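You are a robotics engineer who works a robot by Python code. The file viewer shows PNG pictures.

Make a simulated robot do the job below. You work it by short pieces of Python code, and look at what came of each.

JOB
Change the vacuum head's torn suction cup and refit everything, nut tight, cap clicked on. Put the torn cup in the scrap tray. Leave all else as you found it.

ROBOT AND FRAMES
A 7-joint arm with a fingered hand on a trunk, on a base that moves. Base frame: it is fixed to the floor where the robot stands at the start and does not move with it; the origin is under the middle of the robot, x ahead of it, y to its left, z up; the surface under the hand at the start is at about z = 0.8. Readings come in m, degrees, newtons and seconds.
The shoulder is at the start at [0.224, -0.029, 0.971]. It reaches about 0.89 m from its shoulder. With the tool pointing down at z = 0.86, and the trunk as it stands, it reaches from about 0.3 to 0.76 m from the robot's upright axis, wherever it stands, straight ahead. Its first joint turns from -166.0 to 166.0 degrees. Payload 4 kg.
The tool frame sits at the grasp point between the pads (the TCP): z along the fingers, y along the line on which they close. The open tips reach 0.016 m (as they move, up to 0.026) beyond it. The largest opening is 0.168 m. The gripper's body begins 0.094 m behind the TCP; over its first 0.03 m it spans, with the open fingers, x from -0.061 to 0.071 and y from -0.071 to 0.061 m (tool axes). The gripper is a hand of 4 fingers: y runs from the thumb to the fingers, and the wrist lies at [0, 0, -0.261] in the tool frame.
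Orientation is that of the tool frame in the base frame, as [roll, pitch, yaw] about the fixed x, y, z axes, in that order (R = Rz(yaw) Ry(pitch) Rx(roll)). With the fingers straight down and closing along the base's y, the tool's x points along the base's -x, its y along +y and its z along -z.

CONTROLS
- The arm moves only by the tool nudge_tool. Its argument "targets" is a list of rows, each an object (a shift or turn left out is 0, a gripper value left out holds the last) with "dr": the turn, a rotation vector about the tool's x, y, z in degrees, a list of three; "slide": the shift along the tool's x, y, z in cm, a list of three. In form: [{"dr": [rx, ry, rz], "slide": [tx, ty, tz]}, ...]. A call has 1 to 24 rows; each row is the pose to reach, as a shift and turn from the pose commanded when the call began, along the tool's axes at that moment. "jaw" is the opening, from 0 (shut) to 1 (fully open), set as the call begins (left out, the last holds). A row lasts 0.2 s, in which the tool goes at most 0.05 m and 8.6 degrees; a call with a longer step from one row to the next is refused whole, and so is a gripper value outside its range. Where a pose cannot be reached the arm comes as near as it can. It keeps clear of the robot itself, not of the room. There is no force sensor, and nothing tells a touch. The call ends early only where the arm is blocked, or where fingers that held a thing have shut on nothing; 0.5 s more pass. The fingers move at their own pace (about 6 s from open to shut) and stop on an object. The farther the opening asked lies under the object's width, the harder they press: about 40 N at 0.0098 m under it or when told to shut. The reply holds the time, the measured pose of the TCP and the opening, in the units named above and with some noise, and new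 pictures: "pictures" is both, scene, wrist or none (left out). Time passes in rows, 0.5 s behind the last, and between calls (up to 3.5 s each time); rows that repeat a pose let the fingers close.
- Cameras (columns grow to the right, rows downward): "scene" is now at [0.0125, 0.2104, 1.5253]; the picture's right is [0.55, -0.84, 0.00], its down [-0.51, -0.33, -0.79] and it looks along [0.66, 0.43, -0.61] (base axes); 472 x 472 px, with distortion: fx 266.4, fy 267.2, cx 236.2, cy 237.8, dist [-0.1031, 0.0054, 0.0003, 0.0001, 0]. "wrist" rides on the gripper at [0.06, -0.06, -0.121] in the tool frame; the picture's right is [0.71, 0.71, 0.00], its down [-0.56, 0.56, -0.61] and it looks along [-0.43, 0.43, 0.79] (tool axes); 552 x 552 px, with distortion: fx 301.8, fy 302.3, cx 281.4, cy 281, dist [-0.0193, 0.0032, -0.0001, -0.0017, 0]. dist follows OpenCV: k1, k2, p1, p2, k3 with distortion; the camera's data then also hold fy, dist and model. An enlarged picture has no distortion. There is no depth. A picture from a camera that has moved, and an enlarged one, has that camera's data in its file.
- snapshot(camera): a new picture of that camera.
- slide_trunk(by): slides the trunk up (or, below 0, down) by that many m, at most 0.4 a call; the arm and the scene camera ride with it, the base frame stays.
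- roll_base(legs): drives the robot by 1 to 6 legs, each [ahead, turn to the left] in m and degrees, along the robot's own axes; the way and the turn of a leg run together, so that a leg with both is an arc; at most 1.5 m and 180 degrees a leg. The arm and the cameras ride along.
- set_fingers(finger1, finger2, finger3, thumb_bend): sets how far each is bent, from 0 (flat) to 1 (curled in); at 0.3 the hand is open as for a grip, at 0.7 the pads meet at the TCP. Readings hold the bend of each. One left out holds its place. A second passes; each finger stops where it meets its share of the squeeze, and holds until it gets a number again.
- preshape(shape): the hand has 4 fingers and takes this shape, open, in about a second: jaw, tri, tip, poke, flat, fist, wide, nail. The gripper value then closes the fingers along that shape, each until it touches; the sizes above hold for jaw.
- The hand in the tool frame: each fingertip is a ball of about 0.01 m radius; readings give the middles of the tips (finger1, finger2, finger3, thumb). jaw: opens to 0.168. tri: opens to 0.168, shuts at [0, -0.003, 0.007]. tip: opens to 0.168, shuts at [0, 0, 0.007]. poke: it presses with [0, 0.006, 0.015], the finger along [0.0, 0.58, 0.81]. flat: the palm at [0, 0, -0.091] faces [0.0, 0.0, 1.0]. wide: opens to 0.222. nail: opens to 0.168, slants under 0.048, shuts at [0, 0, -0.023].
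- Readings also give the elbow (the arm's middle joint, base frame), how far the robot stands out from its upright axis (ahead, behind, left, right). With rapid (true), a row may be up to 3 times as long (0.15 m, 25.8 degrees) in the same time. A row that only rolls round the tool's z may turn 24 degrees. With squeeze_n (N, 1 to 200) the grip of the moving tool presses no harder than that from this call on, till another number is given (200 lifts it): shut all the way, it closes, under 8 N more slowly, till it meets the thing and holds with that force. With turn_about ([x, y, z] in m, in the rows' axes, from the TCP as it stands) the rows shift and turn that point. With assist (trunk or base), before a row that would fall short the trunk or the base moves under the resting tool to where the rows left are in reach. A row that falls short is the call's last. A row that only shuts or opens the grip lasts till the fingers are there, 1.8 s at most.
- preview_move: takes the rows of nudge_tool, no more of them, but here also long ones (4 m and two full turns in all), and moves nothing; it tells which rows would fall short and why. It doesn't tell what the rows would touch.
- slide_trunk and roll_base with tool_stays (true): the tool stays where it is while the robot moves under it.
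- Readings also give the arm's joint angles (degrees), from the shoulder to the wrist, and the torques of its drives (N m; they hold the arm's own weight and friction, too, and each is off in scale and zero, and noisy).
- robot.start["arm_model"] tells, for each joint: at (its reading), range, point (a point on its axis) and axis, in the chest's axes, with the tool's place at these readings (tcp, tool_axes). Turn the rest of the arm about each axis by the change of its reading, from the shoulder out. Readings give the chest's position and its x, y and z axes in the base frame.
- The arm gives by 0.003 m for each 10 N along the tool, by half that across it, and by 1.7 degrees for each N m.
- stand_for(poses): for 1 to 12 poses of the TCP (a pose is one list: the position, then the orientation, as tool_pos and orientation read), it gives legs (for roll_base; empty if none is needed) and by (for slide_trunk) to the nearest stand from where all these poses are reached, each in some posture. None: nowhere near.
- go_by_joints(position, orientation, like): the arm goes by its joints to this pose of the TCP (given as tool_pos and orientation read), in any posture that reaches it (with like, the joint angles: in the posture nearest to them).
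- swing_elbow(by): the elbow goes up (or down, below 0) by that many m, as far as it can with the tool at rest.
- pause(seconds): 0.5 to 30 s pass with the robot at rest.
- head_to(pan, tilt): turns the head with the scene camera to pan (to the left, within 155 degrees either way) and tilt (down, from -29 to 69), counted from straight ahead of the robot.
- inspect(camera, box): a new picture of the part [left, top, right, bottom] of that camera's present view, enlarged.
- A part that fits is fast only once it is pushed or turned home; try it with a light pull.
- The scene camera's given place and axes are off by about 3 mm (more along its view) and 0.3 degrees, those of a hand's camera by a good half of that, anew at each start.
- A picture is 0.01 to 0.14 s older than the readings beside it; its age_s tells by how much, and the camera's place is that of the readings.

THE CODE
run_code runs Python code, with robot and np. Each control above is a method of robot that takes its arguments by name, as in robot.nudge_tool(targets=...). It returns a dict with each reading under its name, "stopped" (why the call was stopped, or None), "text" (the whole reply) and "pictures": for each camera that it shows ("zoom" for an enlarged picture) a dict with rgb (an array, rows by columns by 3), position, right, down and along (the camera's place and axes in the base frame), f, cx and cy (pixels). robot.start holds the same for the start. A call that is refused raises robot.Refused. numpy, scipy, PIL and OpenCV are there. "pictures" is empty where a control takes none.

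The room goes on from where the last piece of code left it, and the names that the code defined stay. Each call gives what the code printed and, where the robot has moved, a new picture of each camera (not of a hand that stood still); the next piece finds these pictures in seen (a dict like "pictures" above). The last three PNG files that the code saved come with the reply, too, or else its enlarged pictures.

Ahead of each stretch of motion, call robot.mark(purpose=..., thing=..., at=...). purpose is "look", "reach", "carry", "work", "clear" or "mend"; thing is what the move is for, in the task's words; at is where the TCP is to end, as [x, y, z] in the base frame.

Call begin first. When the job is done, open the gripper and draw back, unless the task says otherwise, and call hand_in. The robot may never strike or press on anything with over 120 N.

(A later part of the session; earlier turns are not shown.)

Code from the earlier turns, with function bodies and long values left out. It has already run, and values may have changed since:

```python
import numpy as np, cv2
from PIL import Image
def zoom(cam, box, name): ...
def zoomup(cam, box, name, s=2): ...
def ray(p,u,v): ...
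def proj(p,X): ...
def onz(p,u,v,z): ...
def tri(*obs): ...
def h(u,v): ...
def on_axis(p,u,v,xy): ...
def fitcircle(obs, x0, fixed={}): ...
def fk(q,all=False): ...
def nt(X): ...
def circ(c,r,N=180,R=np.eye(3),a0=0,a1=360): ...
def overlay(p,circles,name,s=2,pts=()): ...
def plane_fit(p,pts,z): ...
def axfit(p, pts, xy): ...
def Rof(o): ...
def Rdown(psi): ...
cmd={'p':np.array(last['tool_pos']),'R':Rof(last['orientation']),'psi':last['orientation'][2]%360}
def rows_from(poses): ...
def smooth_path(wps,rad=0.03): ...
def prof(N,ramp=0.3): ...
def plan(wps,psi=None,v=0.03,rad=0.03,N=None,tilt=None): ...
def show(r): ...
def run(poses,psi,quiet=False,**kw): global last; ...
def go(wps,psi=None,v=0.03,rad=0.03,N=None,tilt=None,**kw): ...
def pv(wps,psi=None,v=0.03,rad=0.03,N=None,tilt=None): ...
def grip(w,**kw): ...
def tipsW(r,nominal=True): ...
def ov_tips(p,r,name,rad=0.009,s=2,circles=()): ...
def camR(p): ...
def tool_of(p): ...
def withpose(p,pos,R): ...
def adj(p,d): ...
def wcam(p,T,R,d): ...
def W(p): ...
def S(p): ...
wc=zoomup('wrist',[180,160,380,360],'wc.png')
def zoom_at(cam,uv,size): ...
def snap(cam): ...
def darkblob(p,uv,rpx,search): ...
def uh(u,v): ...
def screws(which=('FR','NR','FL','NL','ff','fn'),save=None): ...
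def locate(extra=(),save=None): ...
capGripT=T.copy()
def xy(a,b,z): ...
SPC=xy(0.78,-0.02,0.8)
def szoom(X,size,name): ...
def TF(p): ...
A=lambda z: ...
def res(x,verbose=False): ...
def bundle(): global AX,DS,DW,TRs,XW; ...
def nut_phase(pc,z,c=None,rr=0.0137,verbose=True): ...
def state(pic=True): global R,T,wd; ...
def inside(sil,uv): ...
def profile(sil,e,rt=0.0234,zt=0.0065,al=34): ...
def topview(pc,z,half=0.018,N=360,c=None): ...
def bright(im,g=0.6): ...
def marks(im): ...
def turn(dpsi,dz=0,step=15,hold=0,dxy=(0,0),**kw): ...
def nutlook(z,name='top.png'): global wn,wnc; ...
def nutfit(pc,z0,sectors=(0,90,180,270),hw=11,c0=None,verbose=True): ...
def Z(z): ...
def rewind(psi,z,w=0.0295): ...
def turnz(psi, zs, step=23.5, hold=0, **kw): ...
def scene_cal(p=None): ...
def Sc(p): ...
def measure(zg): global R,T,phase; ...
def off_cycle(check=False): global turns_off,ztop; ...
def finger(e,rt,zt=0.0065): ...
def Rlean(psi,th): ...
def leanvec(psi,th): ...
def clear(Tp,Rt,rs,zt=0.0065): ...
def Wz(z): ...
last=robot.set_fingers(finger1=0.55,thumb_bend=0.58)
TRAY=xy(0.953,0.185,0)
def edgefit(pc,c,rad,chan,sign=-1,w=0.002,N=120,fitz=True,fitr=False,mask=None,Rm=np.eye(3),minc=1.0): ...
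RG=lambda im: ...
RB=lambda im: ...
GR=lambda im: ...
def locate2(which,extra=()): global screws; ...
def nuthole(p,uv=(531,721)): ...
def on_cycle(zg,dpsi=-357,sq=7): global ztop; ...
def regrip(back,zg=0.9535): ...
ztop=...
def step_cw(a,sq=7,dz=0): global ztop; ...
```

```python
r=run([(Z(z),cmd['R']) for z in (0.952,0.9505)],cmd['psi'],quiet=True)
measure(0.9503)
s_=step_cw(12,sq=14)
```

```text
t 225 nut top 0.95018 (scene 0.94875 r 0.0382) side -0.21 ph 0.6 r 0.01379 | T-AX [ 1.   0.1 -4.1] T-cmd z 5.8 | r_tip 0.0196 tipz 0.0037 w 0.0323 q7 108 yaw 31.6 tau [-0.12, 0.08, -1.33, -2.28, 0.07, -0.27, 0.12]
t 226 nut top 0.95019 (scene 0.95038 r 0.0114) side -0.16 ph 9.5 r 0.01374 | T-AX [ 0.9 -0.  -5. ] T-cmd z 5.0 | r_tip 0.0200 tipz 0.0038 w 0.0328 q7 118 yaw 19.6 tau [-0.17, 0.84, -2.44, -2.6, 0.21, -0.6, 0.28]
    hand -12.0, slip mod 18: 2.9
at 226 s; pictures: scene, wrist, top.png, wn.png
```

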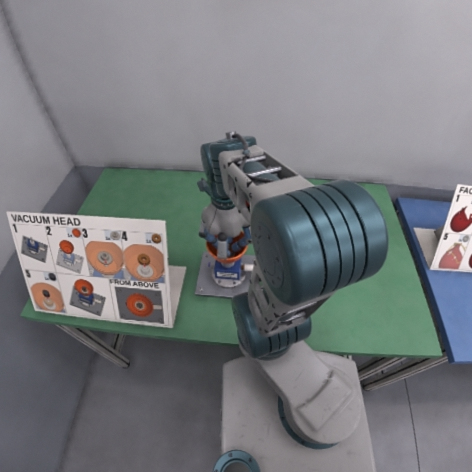

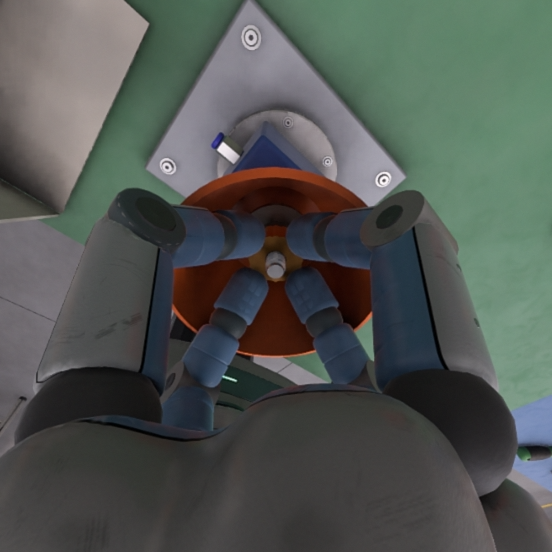

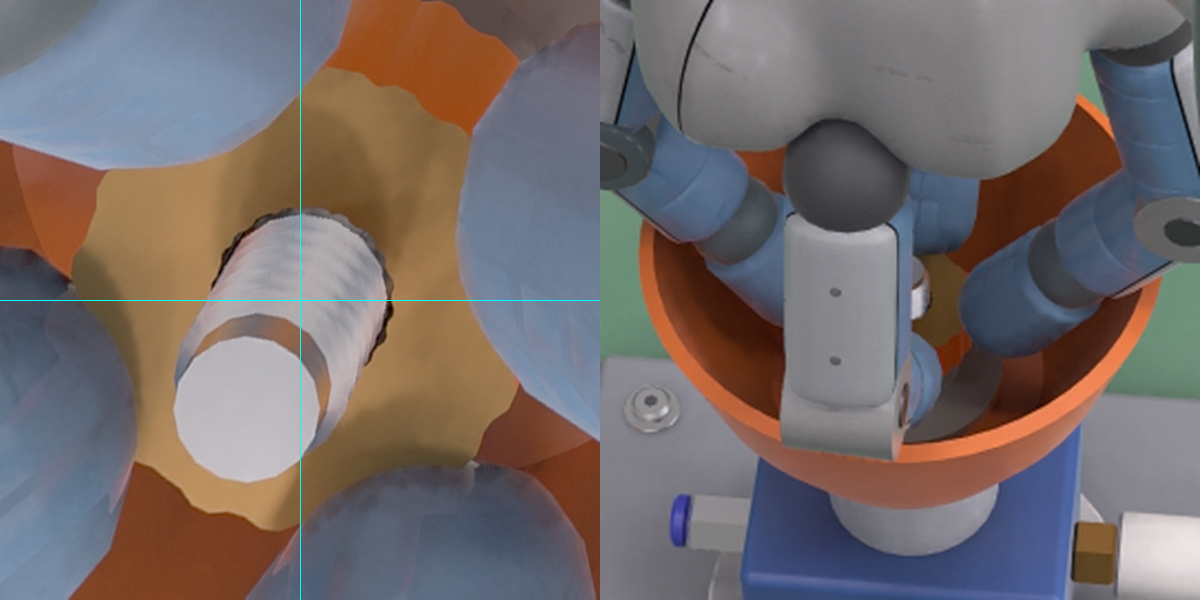

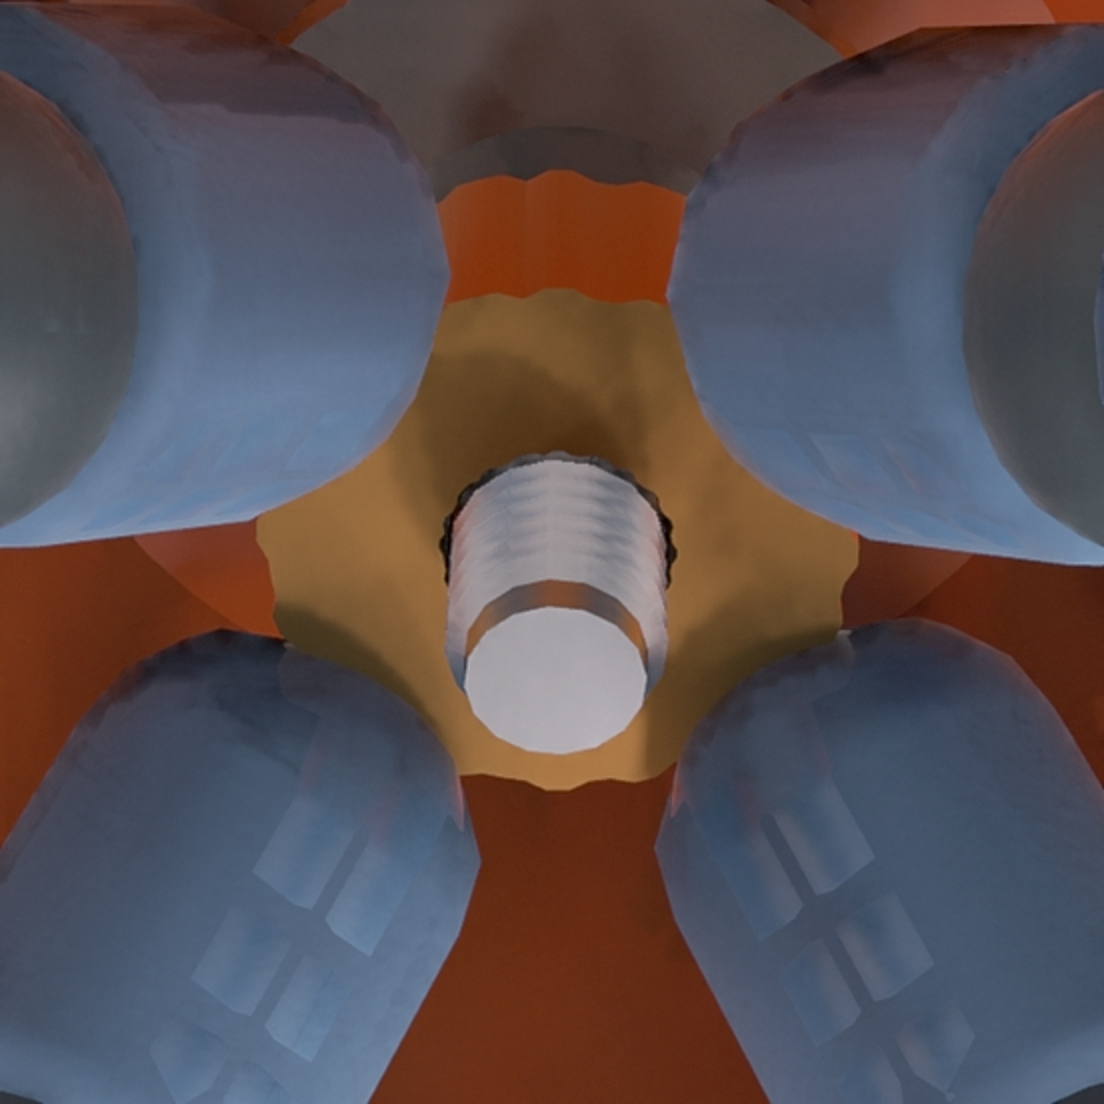

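```python
for i in range(2):
    s_=step_cw(10,sq=14)
    rt=np.linalg.norm(np.array(last['fingertips'])[:,:2],axis=1).mean()
    if abs(s_)>6 or rt<0.0186 or abs(last['joint torques'][6])>0.8: break
```

```text
t 227 nut top 0.95056 (scene 0.95060 r 0.0137) side -0.21 ph 0.3 r 0.01351 | T-AX [ 0.8 -0.1 -4.4] T-cmd z 5.5 | r_tip 0.0201 tipz 0.0040 w 0.0309 q7 127 yaw 10.3 tau [0.43, 0.24, -1.7, -2.46, 0.16, -0.1, 0.41]
    hand -9.3, slip mod 18: 0.2
t 228 nut top 0.95016 (scene 0.95014 r 0.0138) side -0.09 ph 1.2 r 0.01374 | T-AX [ 0.4 -0.4 -3.9] T-cmd z 6.0 | r_tip 0.0208 tipz 0.0039 w 0.0336 q7 136 yaw -0.1 tau [0.59, 0.58, -0.93, -2.36, 0.1, -0.43, 0.33]
    hand -10.4, slip mod 18: -6.7
at 228 s; pictures: scene, wrist, top.png, wn.png
```

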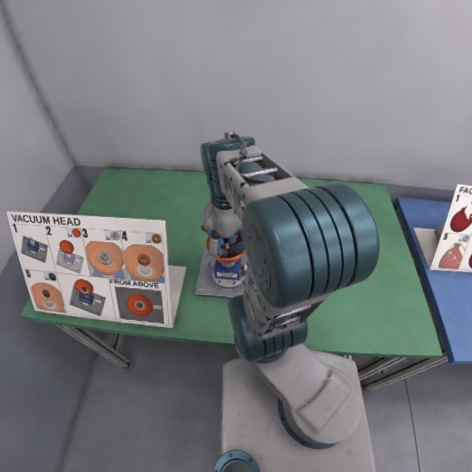

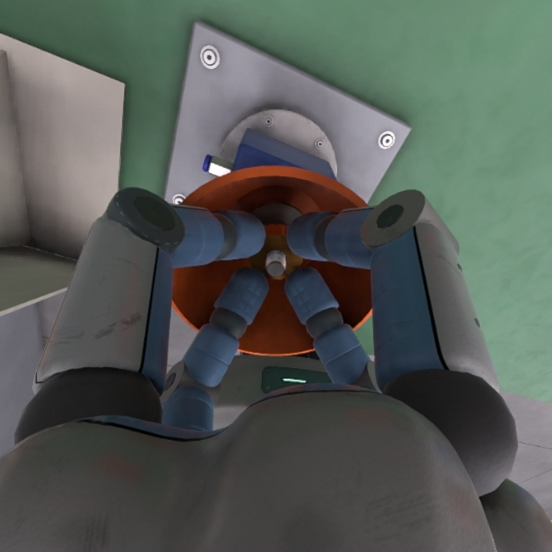

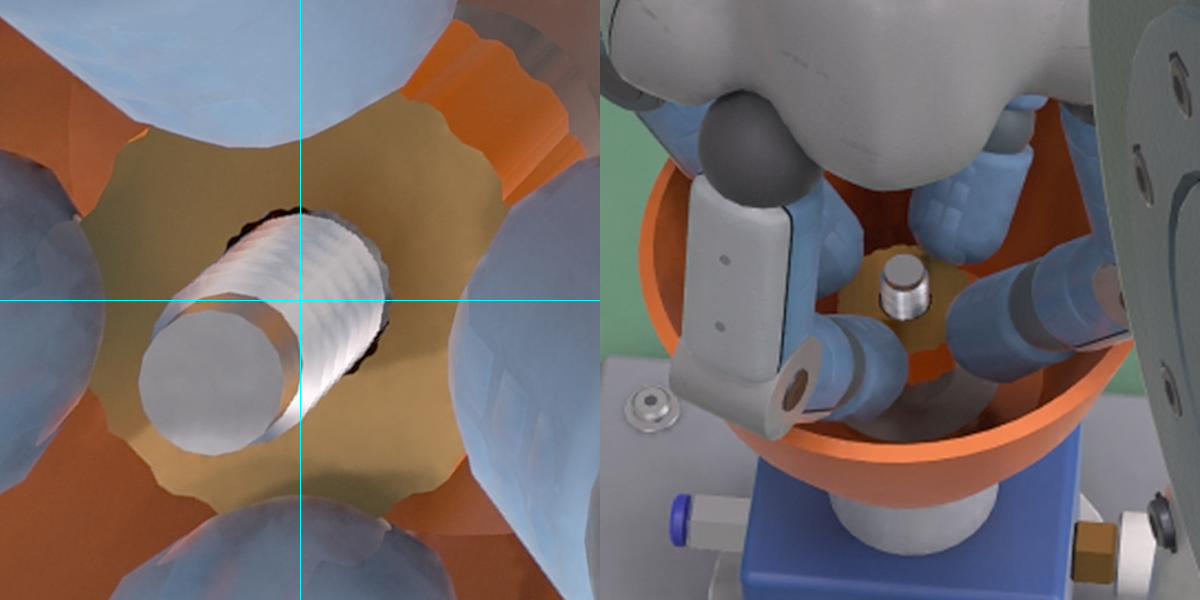

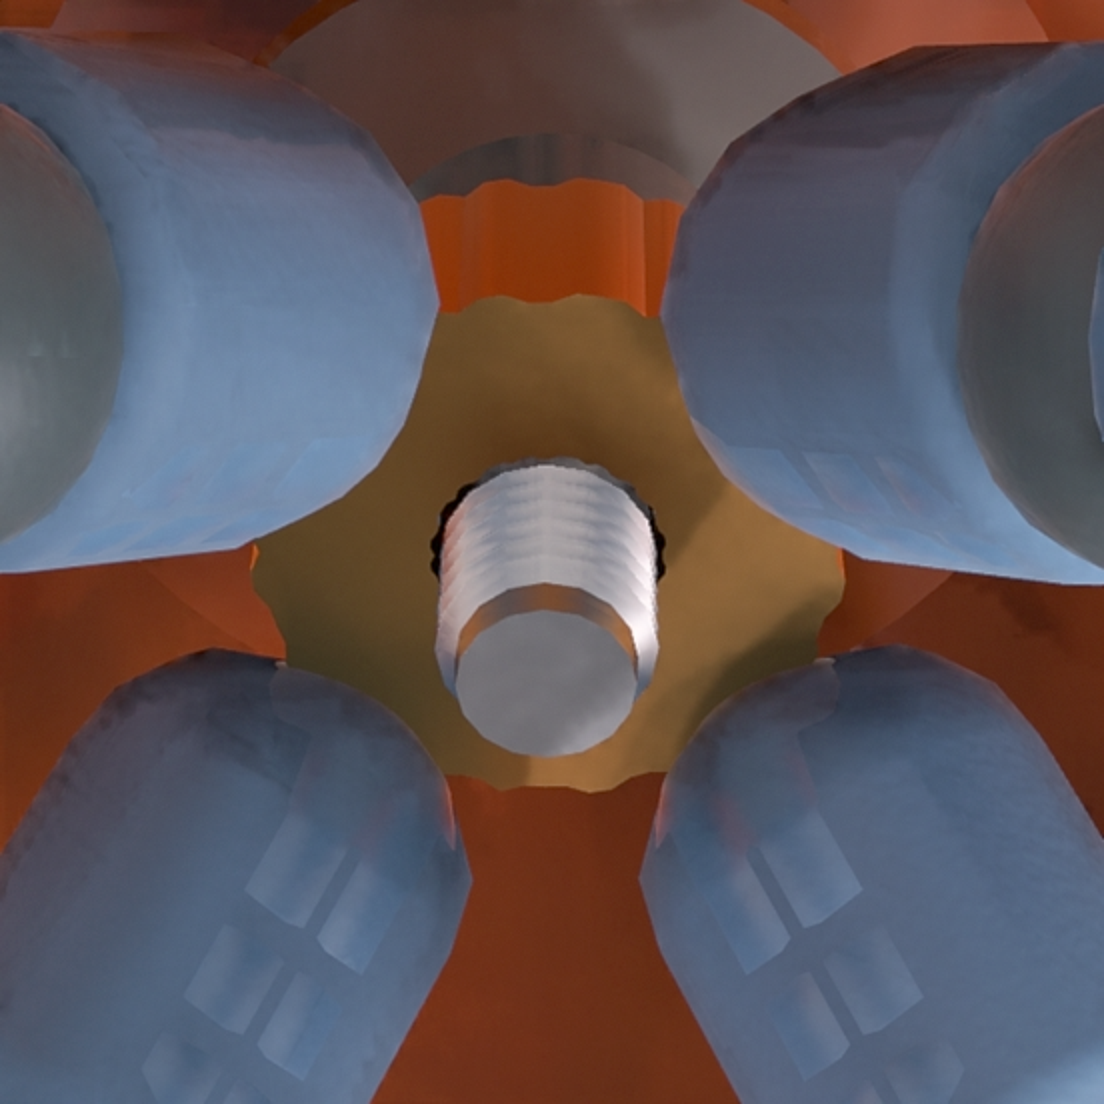

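```python
import inspect as _i
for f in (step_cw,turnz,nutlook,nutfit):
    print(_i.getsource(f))
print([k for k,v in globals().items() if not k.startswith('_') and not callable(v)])
measure(0.9502)
```

```text
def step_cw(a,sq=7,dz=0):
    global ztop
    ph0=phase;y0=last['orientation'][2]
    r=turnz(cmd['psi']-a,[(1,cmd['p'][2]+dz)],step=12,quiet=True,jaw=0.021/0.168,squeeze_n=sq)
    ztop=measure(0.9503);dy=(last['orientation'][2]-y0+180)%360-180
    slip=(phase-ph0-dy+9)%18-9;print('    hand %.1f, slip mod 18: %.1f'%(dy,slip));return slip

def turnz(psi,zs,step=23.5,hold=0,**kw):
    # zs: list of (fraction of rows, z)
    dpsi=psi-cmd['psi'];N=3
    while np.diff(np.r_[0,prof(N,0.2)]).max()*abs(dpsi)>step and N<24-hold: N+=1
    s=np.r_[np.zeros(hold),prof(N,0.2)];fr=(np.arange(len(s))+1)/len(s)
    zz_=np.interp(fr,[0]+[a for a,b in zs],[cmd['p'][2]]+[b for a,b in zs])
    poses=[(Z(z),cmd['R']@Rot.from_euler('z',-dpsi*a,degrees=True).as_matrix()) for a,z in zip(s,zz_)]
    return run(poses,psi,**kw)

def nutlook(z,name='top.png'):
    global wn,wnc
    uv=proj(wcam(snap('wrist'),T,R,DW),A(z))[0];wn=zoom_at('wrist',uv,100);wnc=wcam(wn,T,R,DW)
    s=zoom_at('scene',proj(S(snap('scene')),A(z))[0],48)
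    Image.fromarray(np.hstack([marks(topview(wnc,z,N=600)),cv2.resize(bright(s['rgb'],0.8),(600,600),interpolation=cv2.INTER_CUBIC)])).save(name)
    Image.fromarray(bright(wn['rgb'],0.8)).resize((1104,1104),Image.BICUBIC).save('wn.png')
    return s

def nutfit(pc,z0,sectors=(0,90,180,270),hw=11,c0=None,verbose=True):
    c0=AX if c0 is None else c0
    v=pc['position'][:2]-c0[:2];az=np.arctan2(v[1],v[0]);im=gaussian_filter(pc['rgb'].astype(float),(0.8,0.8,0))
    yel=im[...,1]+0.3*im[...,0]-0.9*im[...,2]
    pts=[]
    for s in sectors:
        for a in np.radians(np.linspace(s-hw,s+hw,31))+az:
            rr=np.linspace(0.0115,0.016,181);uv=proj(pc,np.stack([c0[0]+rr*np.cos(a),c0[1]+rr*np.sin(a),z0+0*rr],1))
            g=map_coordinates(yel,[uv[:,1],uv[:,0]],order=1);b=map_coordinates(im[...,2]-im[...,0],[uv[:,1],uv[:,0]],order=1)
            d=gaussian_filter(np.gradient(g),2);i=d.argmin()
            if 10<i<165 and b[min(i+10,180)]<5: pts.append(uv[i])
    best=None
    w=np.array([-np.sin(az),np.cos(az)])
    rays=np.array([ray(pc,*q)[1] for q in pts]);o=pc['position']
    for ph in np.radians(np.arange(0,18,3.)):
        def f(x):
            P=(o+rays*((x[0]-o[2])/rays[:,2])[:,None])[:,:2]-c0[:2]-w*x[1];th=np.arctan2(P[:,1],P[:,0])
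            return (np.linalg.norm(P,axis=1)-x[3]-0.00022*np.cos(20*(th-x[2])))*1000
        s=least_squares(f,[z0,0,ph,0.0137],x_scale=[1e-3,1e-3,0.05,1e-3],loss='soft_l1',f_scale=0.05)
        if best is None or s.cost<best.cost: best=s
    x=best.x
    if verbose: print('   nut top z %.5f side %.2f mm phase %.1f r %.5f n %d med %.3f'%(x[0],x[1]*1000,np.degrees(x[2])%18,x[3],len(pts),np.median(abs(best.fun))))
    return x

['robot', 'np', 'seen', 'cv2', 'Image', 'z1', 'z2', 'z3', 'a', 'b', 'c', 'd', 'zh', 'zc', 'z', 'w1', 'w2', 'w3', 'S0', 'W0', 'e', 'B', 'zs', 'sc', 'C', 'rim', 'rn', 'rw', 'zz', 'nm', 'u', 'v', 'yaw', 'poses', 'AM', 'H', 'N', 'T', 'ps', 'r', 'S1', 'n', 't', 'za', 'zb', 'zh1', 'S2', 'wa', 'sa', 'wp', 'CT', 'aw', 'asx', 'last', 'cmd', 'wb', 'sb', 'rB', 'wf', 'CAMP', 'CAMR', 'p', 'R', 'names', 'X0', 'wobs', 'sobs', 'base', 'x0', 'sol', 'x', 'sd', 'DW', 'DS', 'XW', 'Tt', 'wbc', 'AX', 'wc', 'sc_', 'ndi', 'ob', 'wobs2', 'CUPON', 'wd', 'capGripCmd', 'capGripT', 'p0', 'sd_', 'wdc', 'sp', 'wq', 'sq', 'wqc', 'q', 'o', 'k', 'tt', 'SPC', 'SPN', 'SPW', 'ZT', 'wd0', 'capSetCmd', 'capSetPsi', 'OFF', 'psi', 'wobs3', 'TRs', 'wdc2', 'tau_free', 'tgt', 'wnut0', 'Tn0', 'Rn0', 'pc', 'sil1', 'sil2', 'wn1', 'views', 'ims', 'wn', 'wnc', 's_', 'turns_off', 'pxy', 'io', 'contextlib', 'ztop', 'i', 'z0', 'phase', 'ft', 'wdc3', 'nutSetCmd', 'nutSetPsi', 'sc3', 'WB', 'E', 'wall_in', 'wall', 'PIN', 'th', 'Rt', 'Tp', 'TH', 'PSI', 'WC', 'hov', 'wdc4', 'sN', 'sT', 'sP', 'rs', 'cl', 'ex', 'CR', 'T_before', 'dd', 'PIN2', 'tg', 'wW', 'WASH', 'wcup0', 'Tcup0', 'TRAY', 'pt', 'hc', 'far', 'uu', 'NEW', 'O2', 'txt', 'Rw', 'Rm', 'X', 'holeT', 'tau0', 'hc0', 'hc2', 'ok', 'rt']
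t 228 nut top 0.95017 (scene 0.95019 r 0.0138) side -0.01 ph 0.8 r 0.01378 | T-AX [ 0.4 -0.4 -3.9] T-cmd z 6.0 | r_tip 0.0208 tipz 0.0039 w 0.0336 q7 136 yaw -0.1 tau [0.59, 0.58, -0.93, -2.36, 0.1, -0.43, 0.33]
at 228 s; pictures: top.png, wn.png
```

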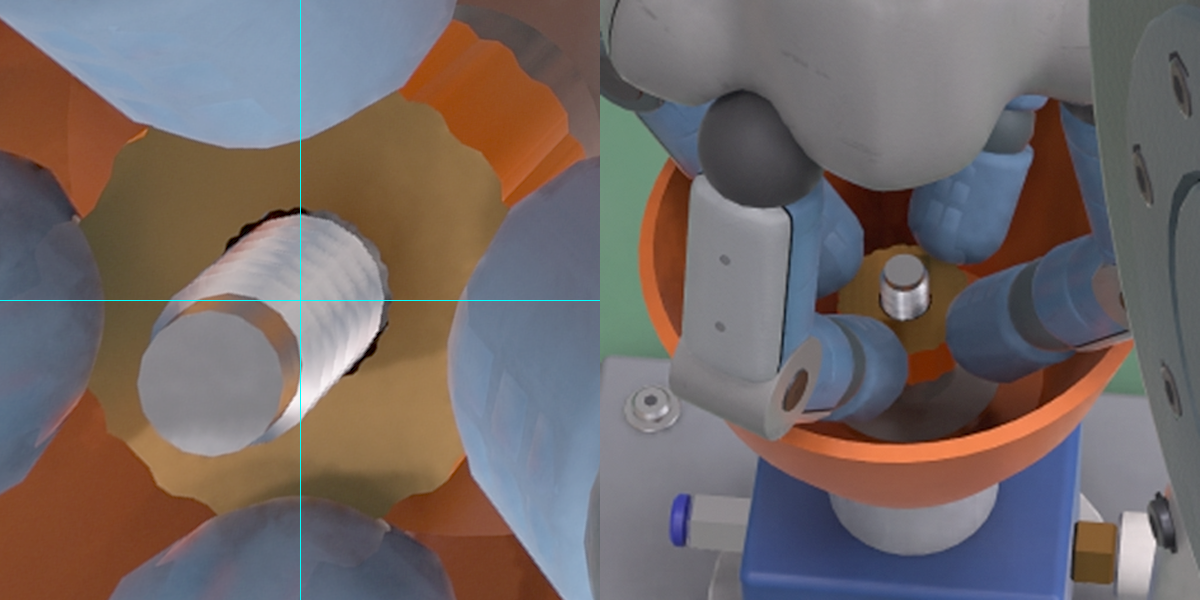

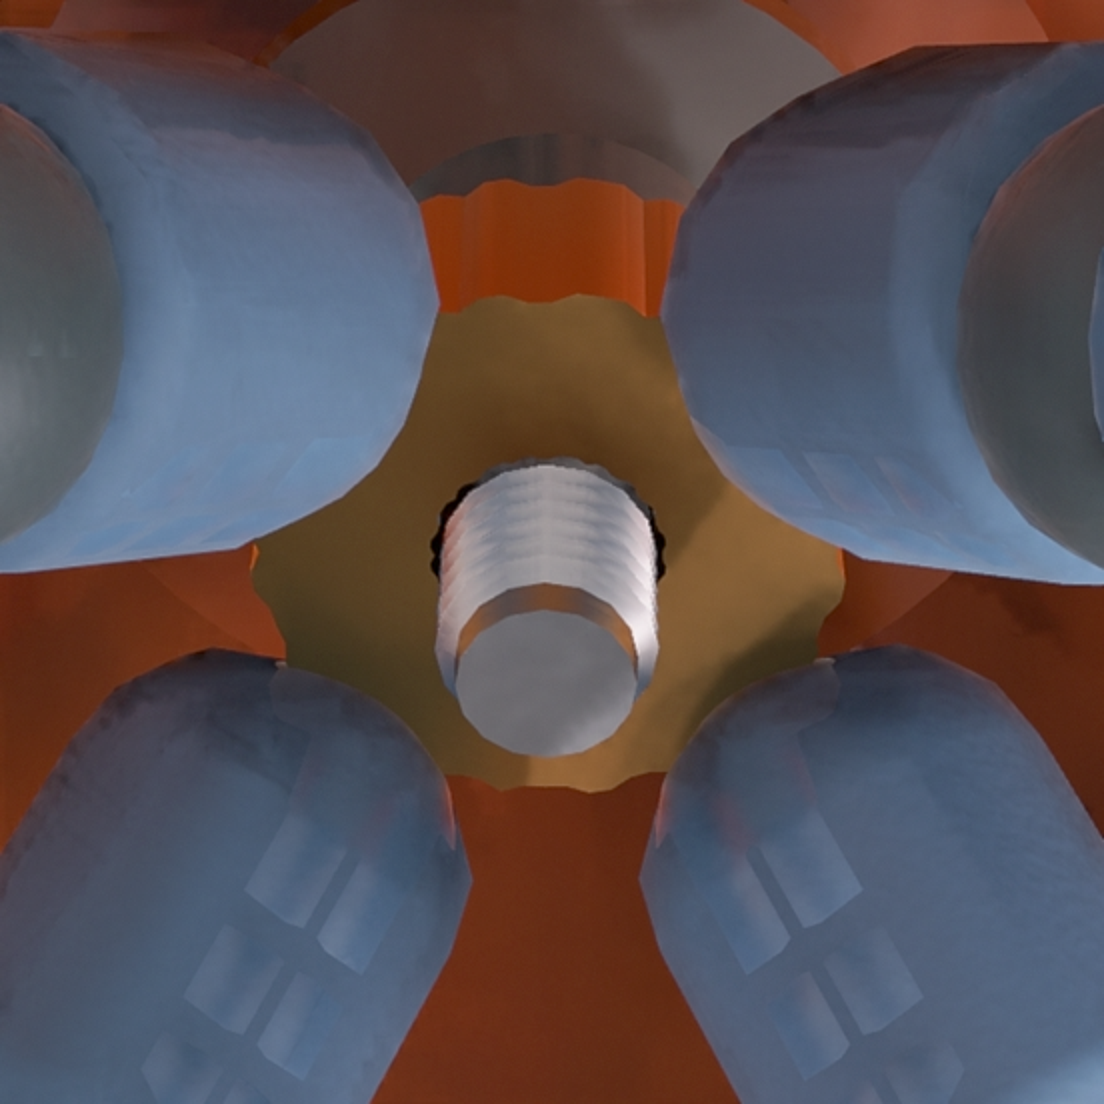

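```python
sfull=snap('scene');Image.fromarray(sfull['rgb']).resize((944,944),Image.BICUBIC).save('full.png')
print(sfull['position'])
scap=szoom([0.725,0.2885,0.808],40,'cap.png')
print(proj(S(scap),[0.725,0.2885,0.8135])*2)
poses,psi=plan([Z(1.05),[0.725,0.2885,0.96],[0.725,0.2885,0.845]],psi=45,v=0.045,rad=0.05)
print(len(poses));print(np.array([p for p,_ in poses]))
print(robot.preview_move(targets=rows_from(poses))['text'])
```

```text
[0.1351 0.2574 1.5052]
[[466.4216 439.6327]]
16
[[0.4767 0.4681 0.9551]
 [0.4767 0.4681 0.9689]
 [0.4767 0.4681 0.9919]
 [0.48   0.4657 1.0236]
 [0.5085 0.4451 1.038 ]
 [0.5429 0.4202 1.026 ]
 [0.5773 0.3953 1.0135]
 [0.6117 0.3705 1.0011]
 [0.646  0.3456 0.9886]
 [0.6804 0.3207 0.9762]
 [0.7118 0.298  0.9561]
 [0.7247 0.2887 0.9187]
 [0.725  0.2885 0.8864]
 [0.725  0.2885 0.8634]
 [0.725  0.2885 0.8496]
 [0.725  0.2885 0.845 ]]
every row is in reach
fingertips at the last pose, as now bent (base frame): [[0.74, 0.305, 0.841], [0.739, 0.276, 0.841], [0.711, 0.276, 0.841], [0.71, 0.305, 0.841]]
at 228 s; pictures: scene, wrist, full.png, cap.png
```

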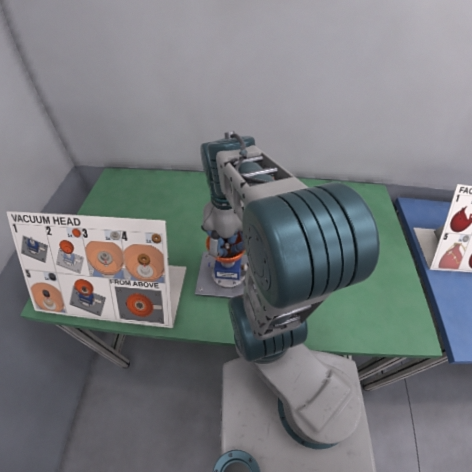

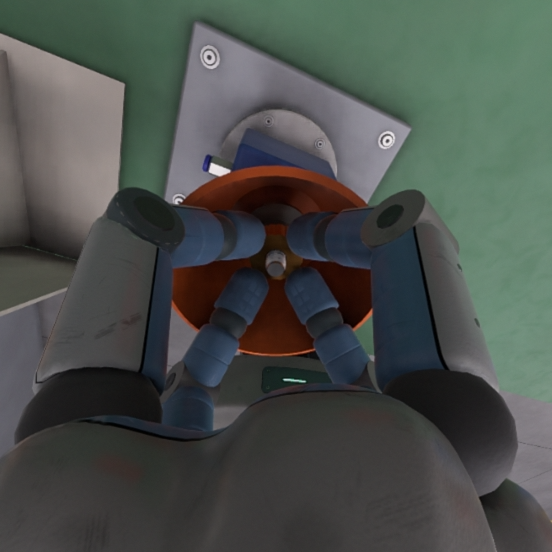

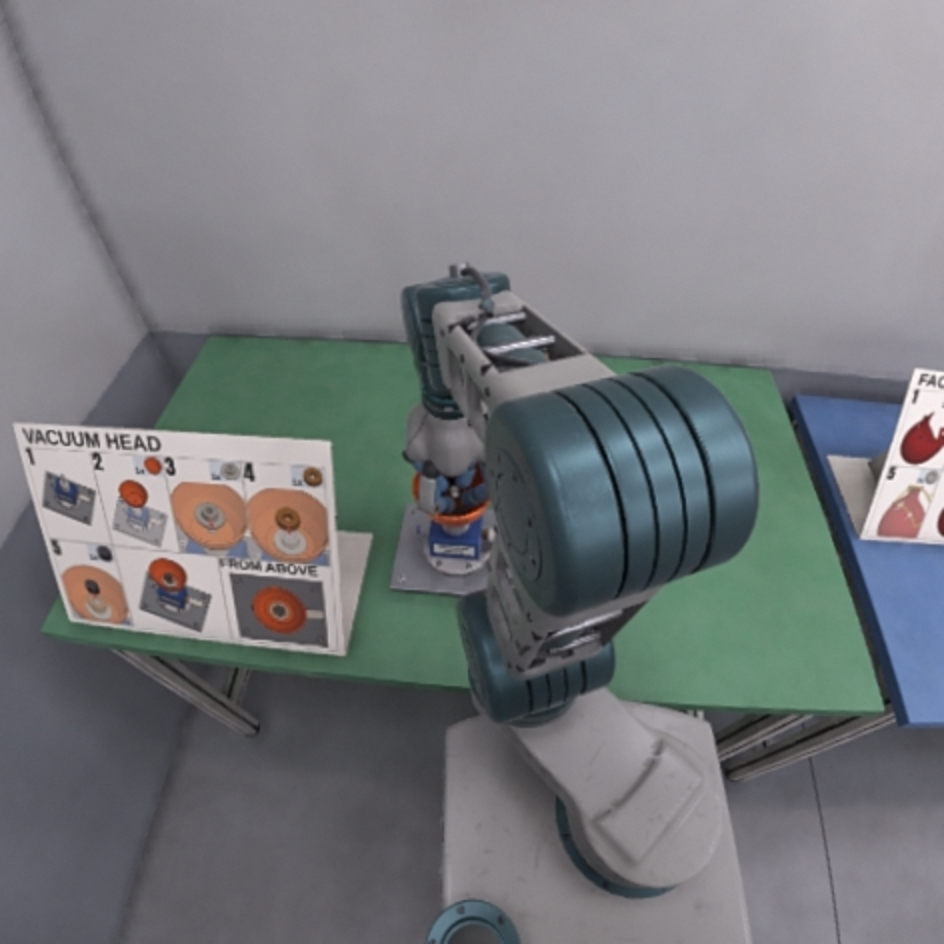

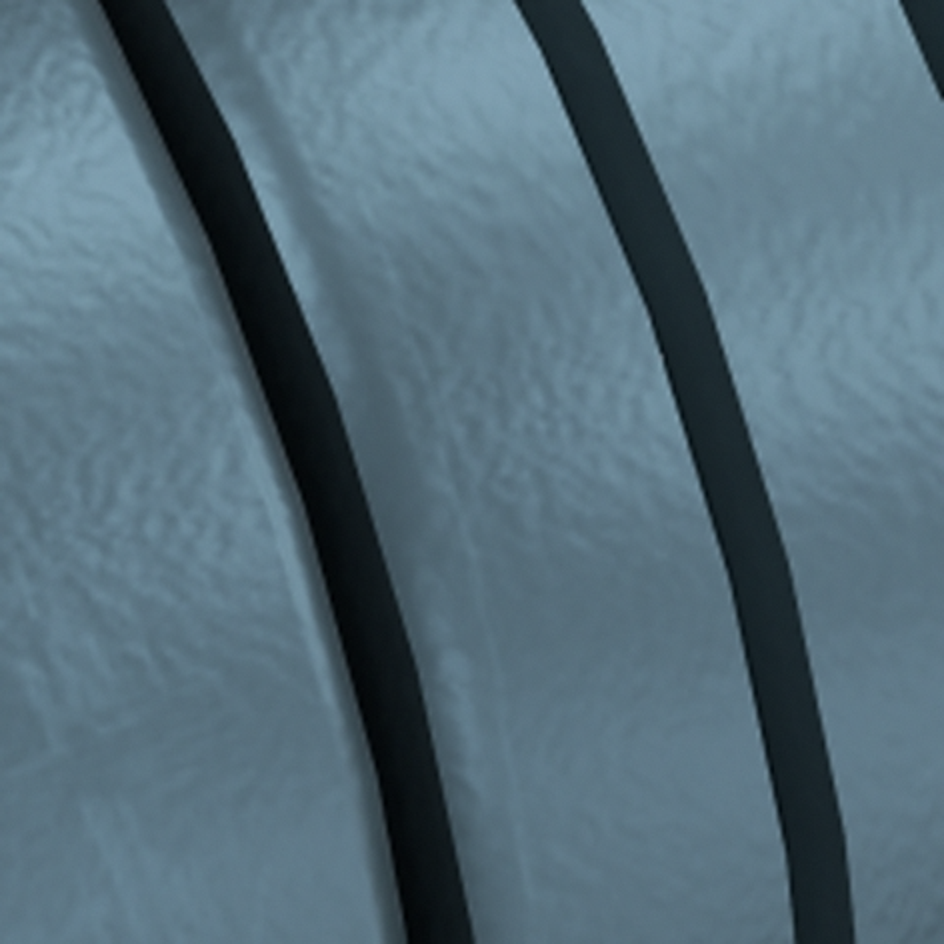

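```python
print(TRAY, np.linalg.norm(np.array(TRAY[:2])-SPC[:2]))
assert np.linalg.norm(np.array(TRAY[:2])-SPC[:2])>0.125
robot.mark(purpose='clear',thing='nut',at=[float(v) for v in Z(1.0)])
run([(Z(z),cmd['R']) for z in (0.953,0.957,0.962,0.969,0.981,1.0)],cmd['psi'],jaw=0.039/0.168)
robot.mark(purpose='reach',thing='cap',at=[0.725,0.2885,0.8175])
go([Z(1.045),[0.725,0.2885,0.96],[0.725,0.2885,0.845]],psi=45,v=0.045,rad=0.05)
wcap=zoomup('wrist',[180,130,380,330],'wcap.png')
scap=szoom([0.725,0.2885,0.808],40,'cap.png')
print(proj(W(wcap),[0.725,0.2885,0.8135])*2,proj(S(scap),[0.725,0.2885,0.8135])*2)
```

```text
[0.8034 0.545  0.    ] 0.2682424276657218
t 230.2 stopped None pos [0.4766, 0.469, 1.0] ori [179.8, -0.2, -1.0] cmd [0.4767 0.4681 1.    ] -1 w 0.0392
  tips [[0.0289, 0.0003, 0.0064], [0.0003, 0.0278, 0.0068], [-0.0278, 0.0, 0.0059], [0.0003, -0.0297, 0.0065]] bend [0.61, 0.61, 0.61, 0.61]
  q [-42.3, 24.1, -16.5, 124.1, 0.8, 72.3, 136.9] tau [0.46, -0.37, -5.18, -6.04, 0.05, -0.17, 0.01] chest [0.2, 0.1094, 1.0508]
t 233.4 stopped None pos [0.7255, 0.2895, 0.8442] ori [-179.9, -0.2, 45.1] cmd [0.725  0.2885 0.845 ] 45 w 0.0398
  tips [[0.0289, 0.0003, 0.0064], [0.0004, 0.0292, 0.0067], [-0.0285, 0.0002, 0.0055], [0.0003, -0.0297, 0.0065]] bend [0.61, 0.61, 0.61, 0.6]
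  q [-1.5, 18.1, 17.6, 119.4, -0.2, 42.9, 56.9] tau [-0.25, 0.47, -12.76, -4.29, -0.13, -0.15, 0.03] chest [0.1999, 0.1094, 1.0508]
[[529.2686 597.2575]] [[470.6194 441.2605]]
at 233 s; pictures: scene, wrist, wcap.png, cap.png
```

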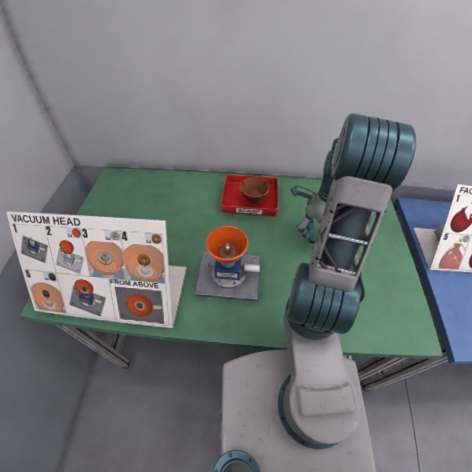

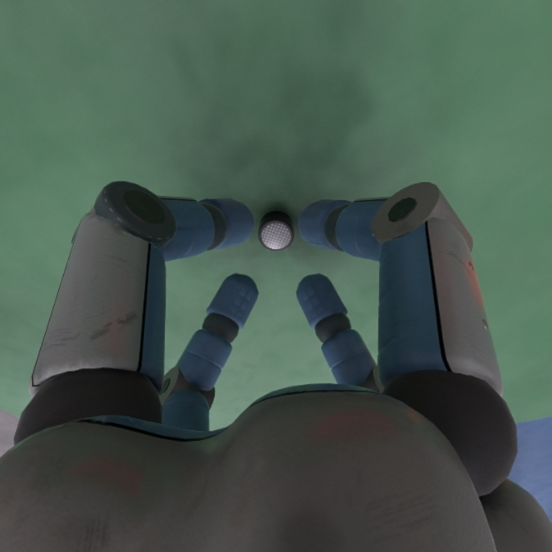

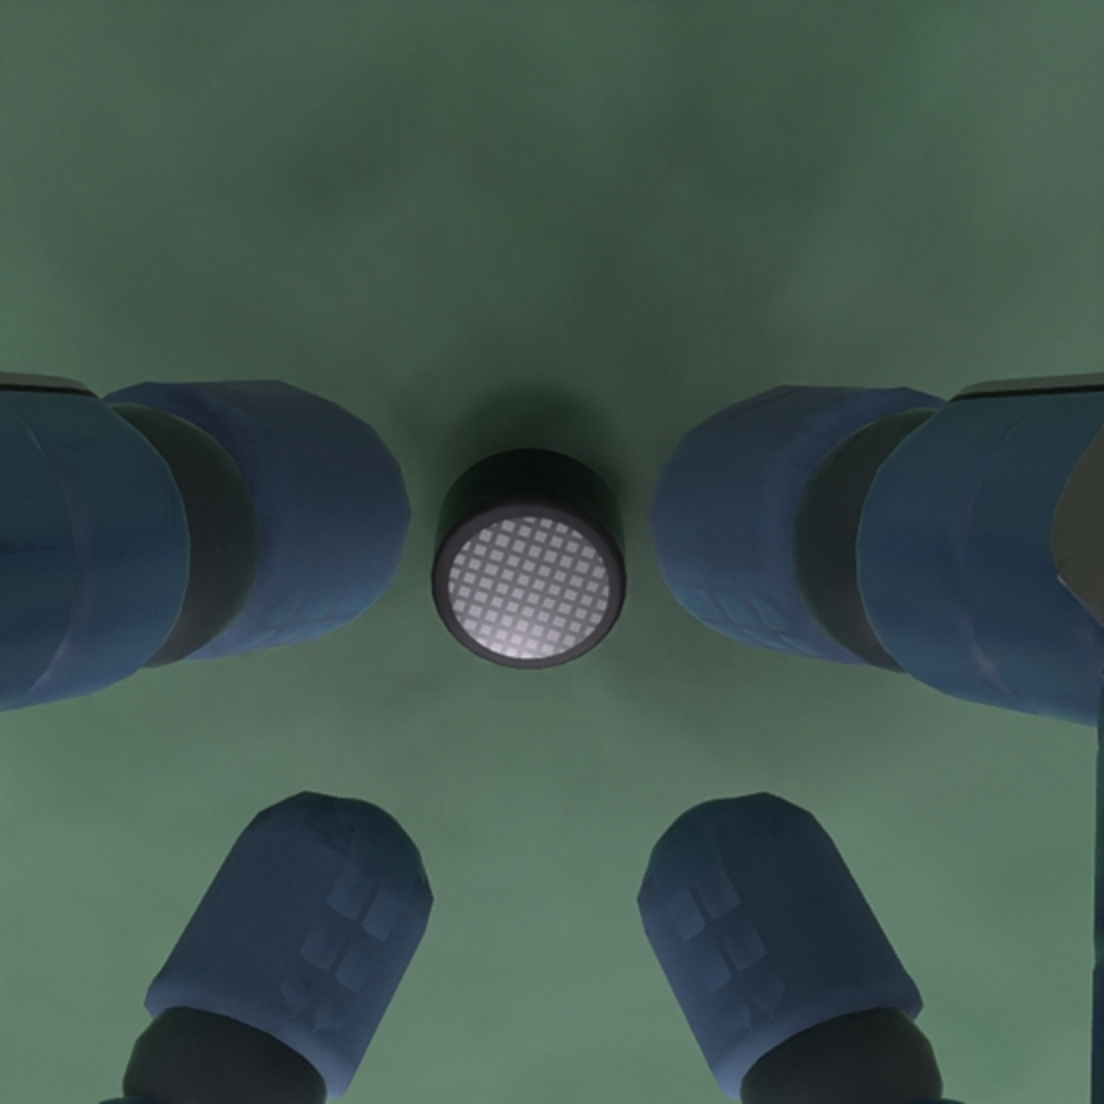

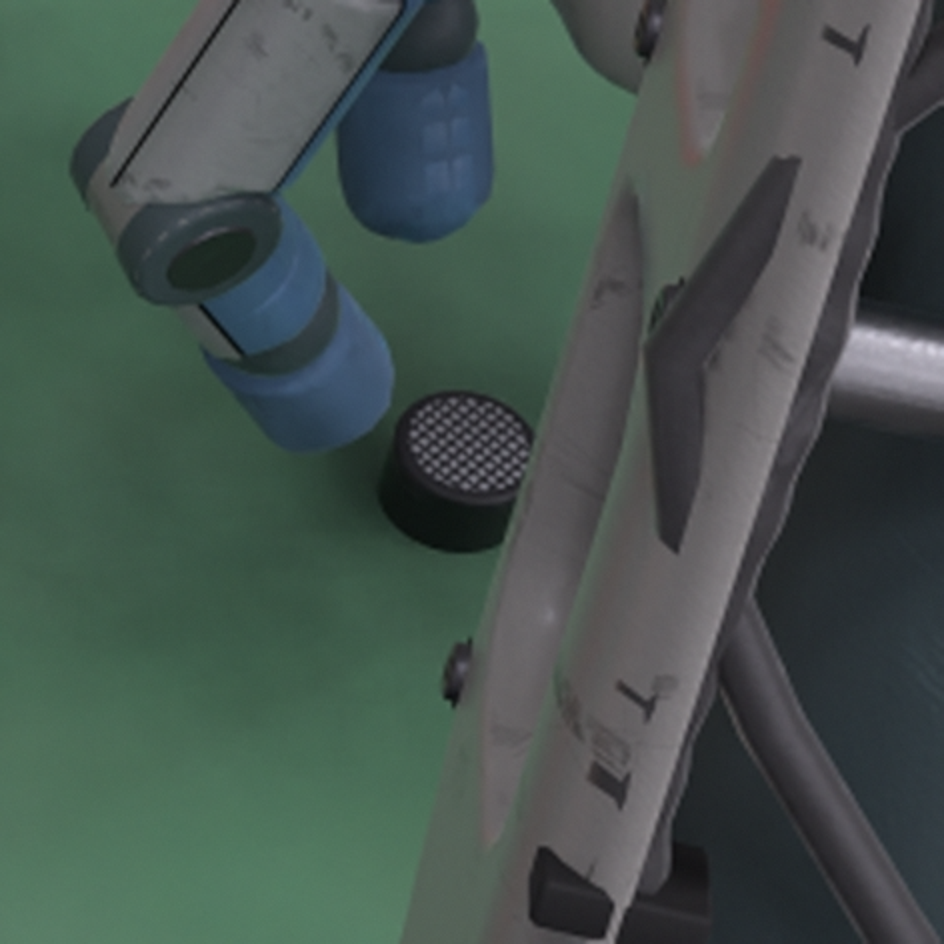

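```python
X,res=tri((W(wcap),*h(528.5,587)),(S(scap),*h(471,443)));print(X,res)
Tt,Rt=tool_of(wcap);print('tool',Tt,'cap in tool',Rt.T@(X-Tt))
GRAY=lambda im: im.mean(2)
c,rm=edgefit(W(wcap),X,0.0085,GRAY,sign=-1,w=0.0008,fitz=False,fitr=True)
# earlier pictures of the cap in the hand
for nm_ in ('wd0','wc','wq'):
    try: Image.fromarray(globals()[nm_]['rgb']).save(nm_+'_old.png')
    except Exception as e: print(nm_,e)
Image.fromarray(np.hstack([globals()[k]['rgb'] for k in ('wd0','wc','wq')])).save('old.png')
shead=szoom(A(0.95),48,'head.png')
```

```text
[0.7251 0.2888 0.8126] [np.float64(0.00048027793338260654), np.float64(0.0004802779333827029)]
tool [0.7257 0.2904 0.8442] cap in tool [-0.0016  0.0007  0.0315]
   circle [724.8486 288.9827 812.6162] r 8.54 n 119 med 0.021
at 233 s; pictures: wq_old.png, old.png, head.png
```

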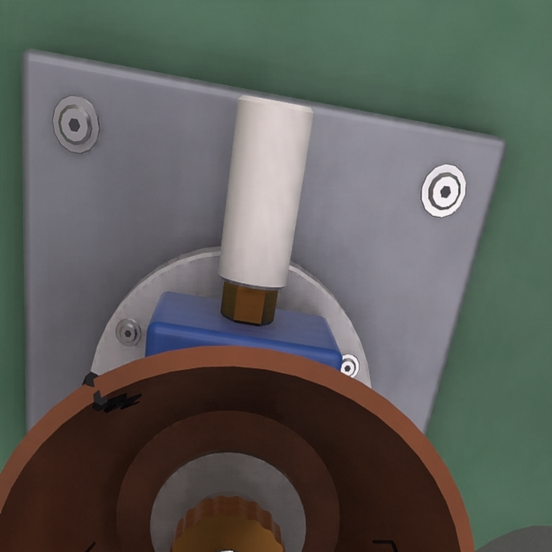

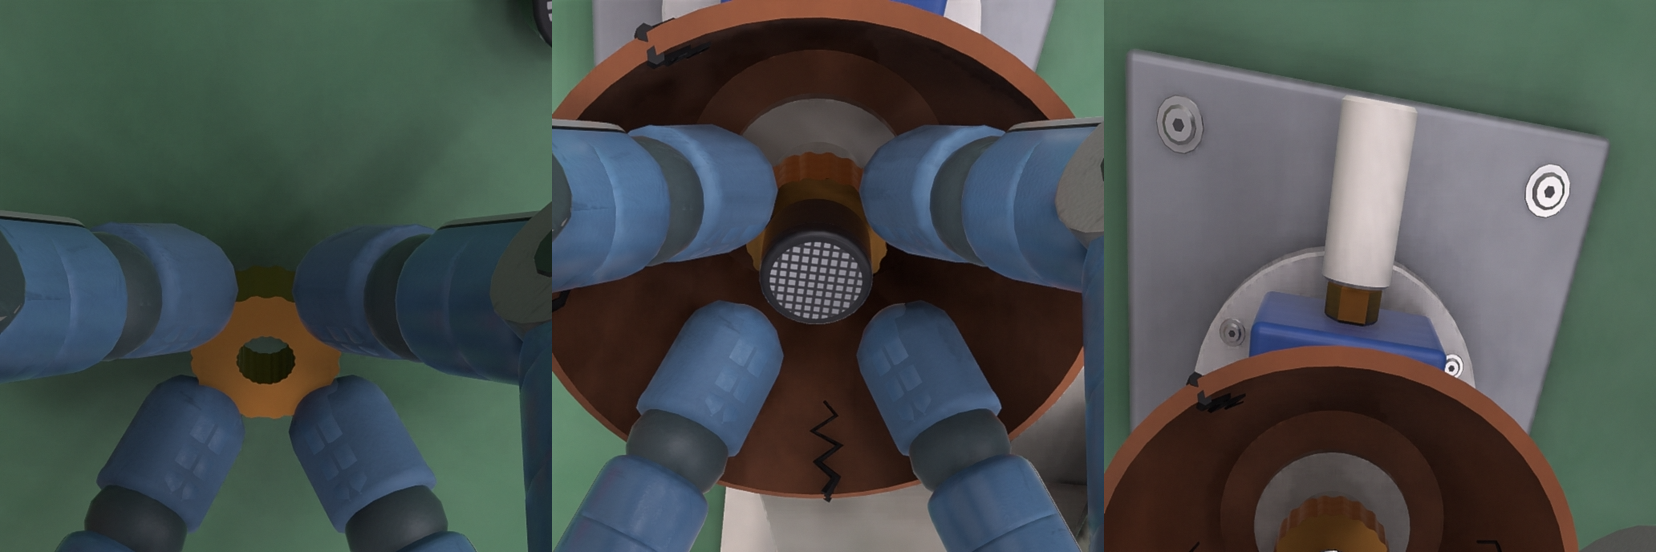

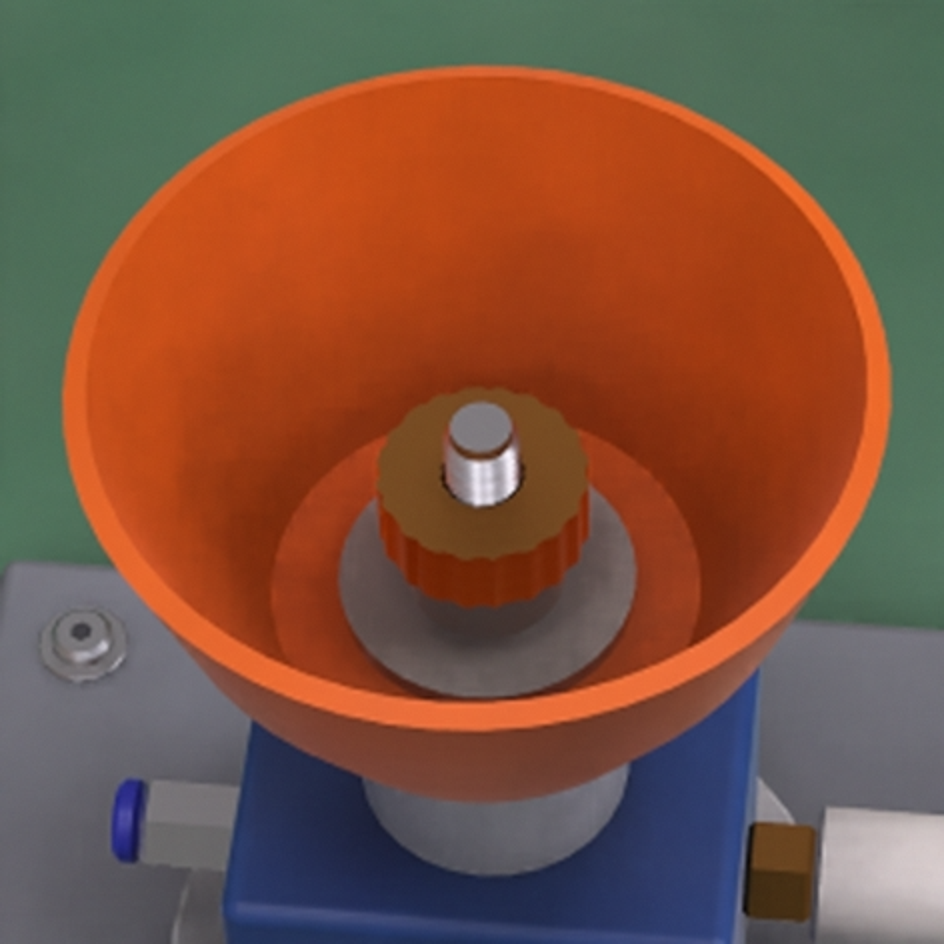

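```python
robot.mark(purpose='reach',thing='cap',at=[0.7244,0.2876,0.8178])
go([[0.7244,0.2876,0.8178]],v=0.012,jaw=0.031/0.168)
def capfit(name='wcap.png',c0=None,r=None):
    global wcap
    wcap=zoomup('wrist',[205,190,345,330],name)
    c,_=edgefit(TF(wcap),np.array([0,0,0.004]) if c0 is None else c0,RM if r is None else r,GRAY,sign=-1,w=0.0025,fitz=False)
    c,_=edgefit(TF(wcap),c,RM if r is None else r,GRAY,sign=-1,w=0.0007,fitz=True)
    return c
RM=0.0085
cT=capfit()
Tw,Rw_=tool_of(wc);print(capGripT,Tw)
c_,_=edgefit(TF(wc),[0,0,0.003],RM,GRAY,sign=-1,w=0.0025,fitz=False);c_,_=edgefit(TF(wc),c_,RM,GRAY,sign=-1,w=0.0007);print('orig top',capGripT+Rw_@c_)
```

```text
t 234.7 stopped None pos [0.7256, 0.2882, 0.8178] ori [-179.9, -0.2, 45.0] cmd [0.7244 0.2876 0.8178] 45 w 0.0316
  tips [[0.0195, -0.0005, 0.0034], [-0.0006, 0.0185, 0.0027], [-0.0173, 0.0003, 0.0041], [0.0004, -0.0207, 0.0041]] bend [0.66, 0.67, 0.67, 0.63]
  q [-1.5, 18.2, 21.5, 120.4, -0.2, 38.0, 56.9] tau [0.17, -0.41, -13.16, -4.03, -0.1, -0.05, -0.01] chest [0.1999, 0.1092, 1.0508]
   circle [ 0.1299 -0.8837  4.    ] r 8.50 n 118 med 0.031
   circle [ 0.2314 -0.9727  3.7956] r 8.50 n 104 med 0.024
[0.4764 0.4693 0.9677] [0.4755 0.4705 0.9667]
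   circle [-0.3407 -0.4528  3.    ] r 8.50 n 110 med 0.064
   circle [-0.1275 -0.6435  2.5849] r 8.50 n 103 med 0.024
orig top [0.4771 0.4693 0.9651]
at 235 s; pictures: scene, wrist, wcap.png
```

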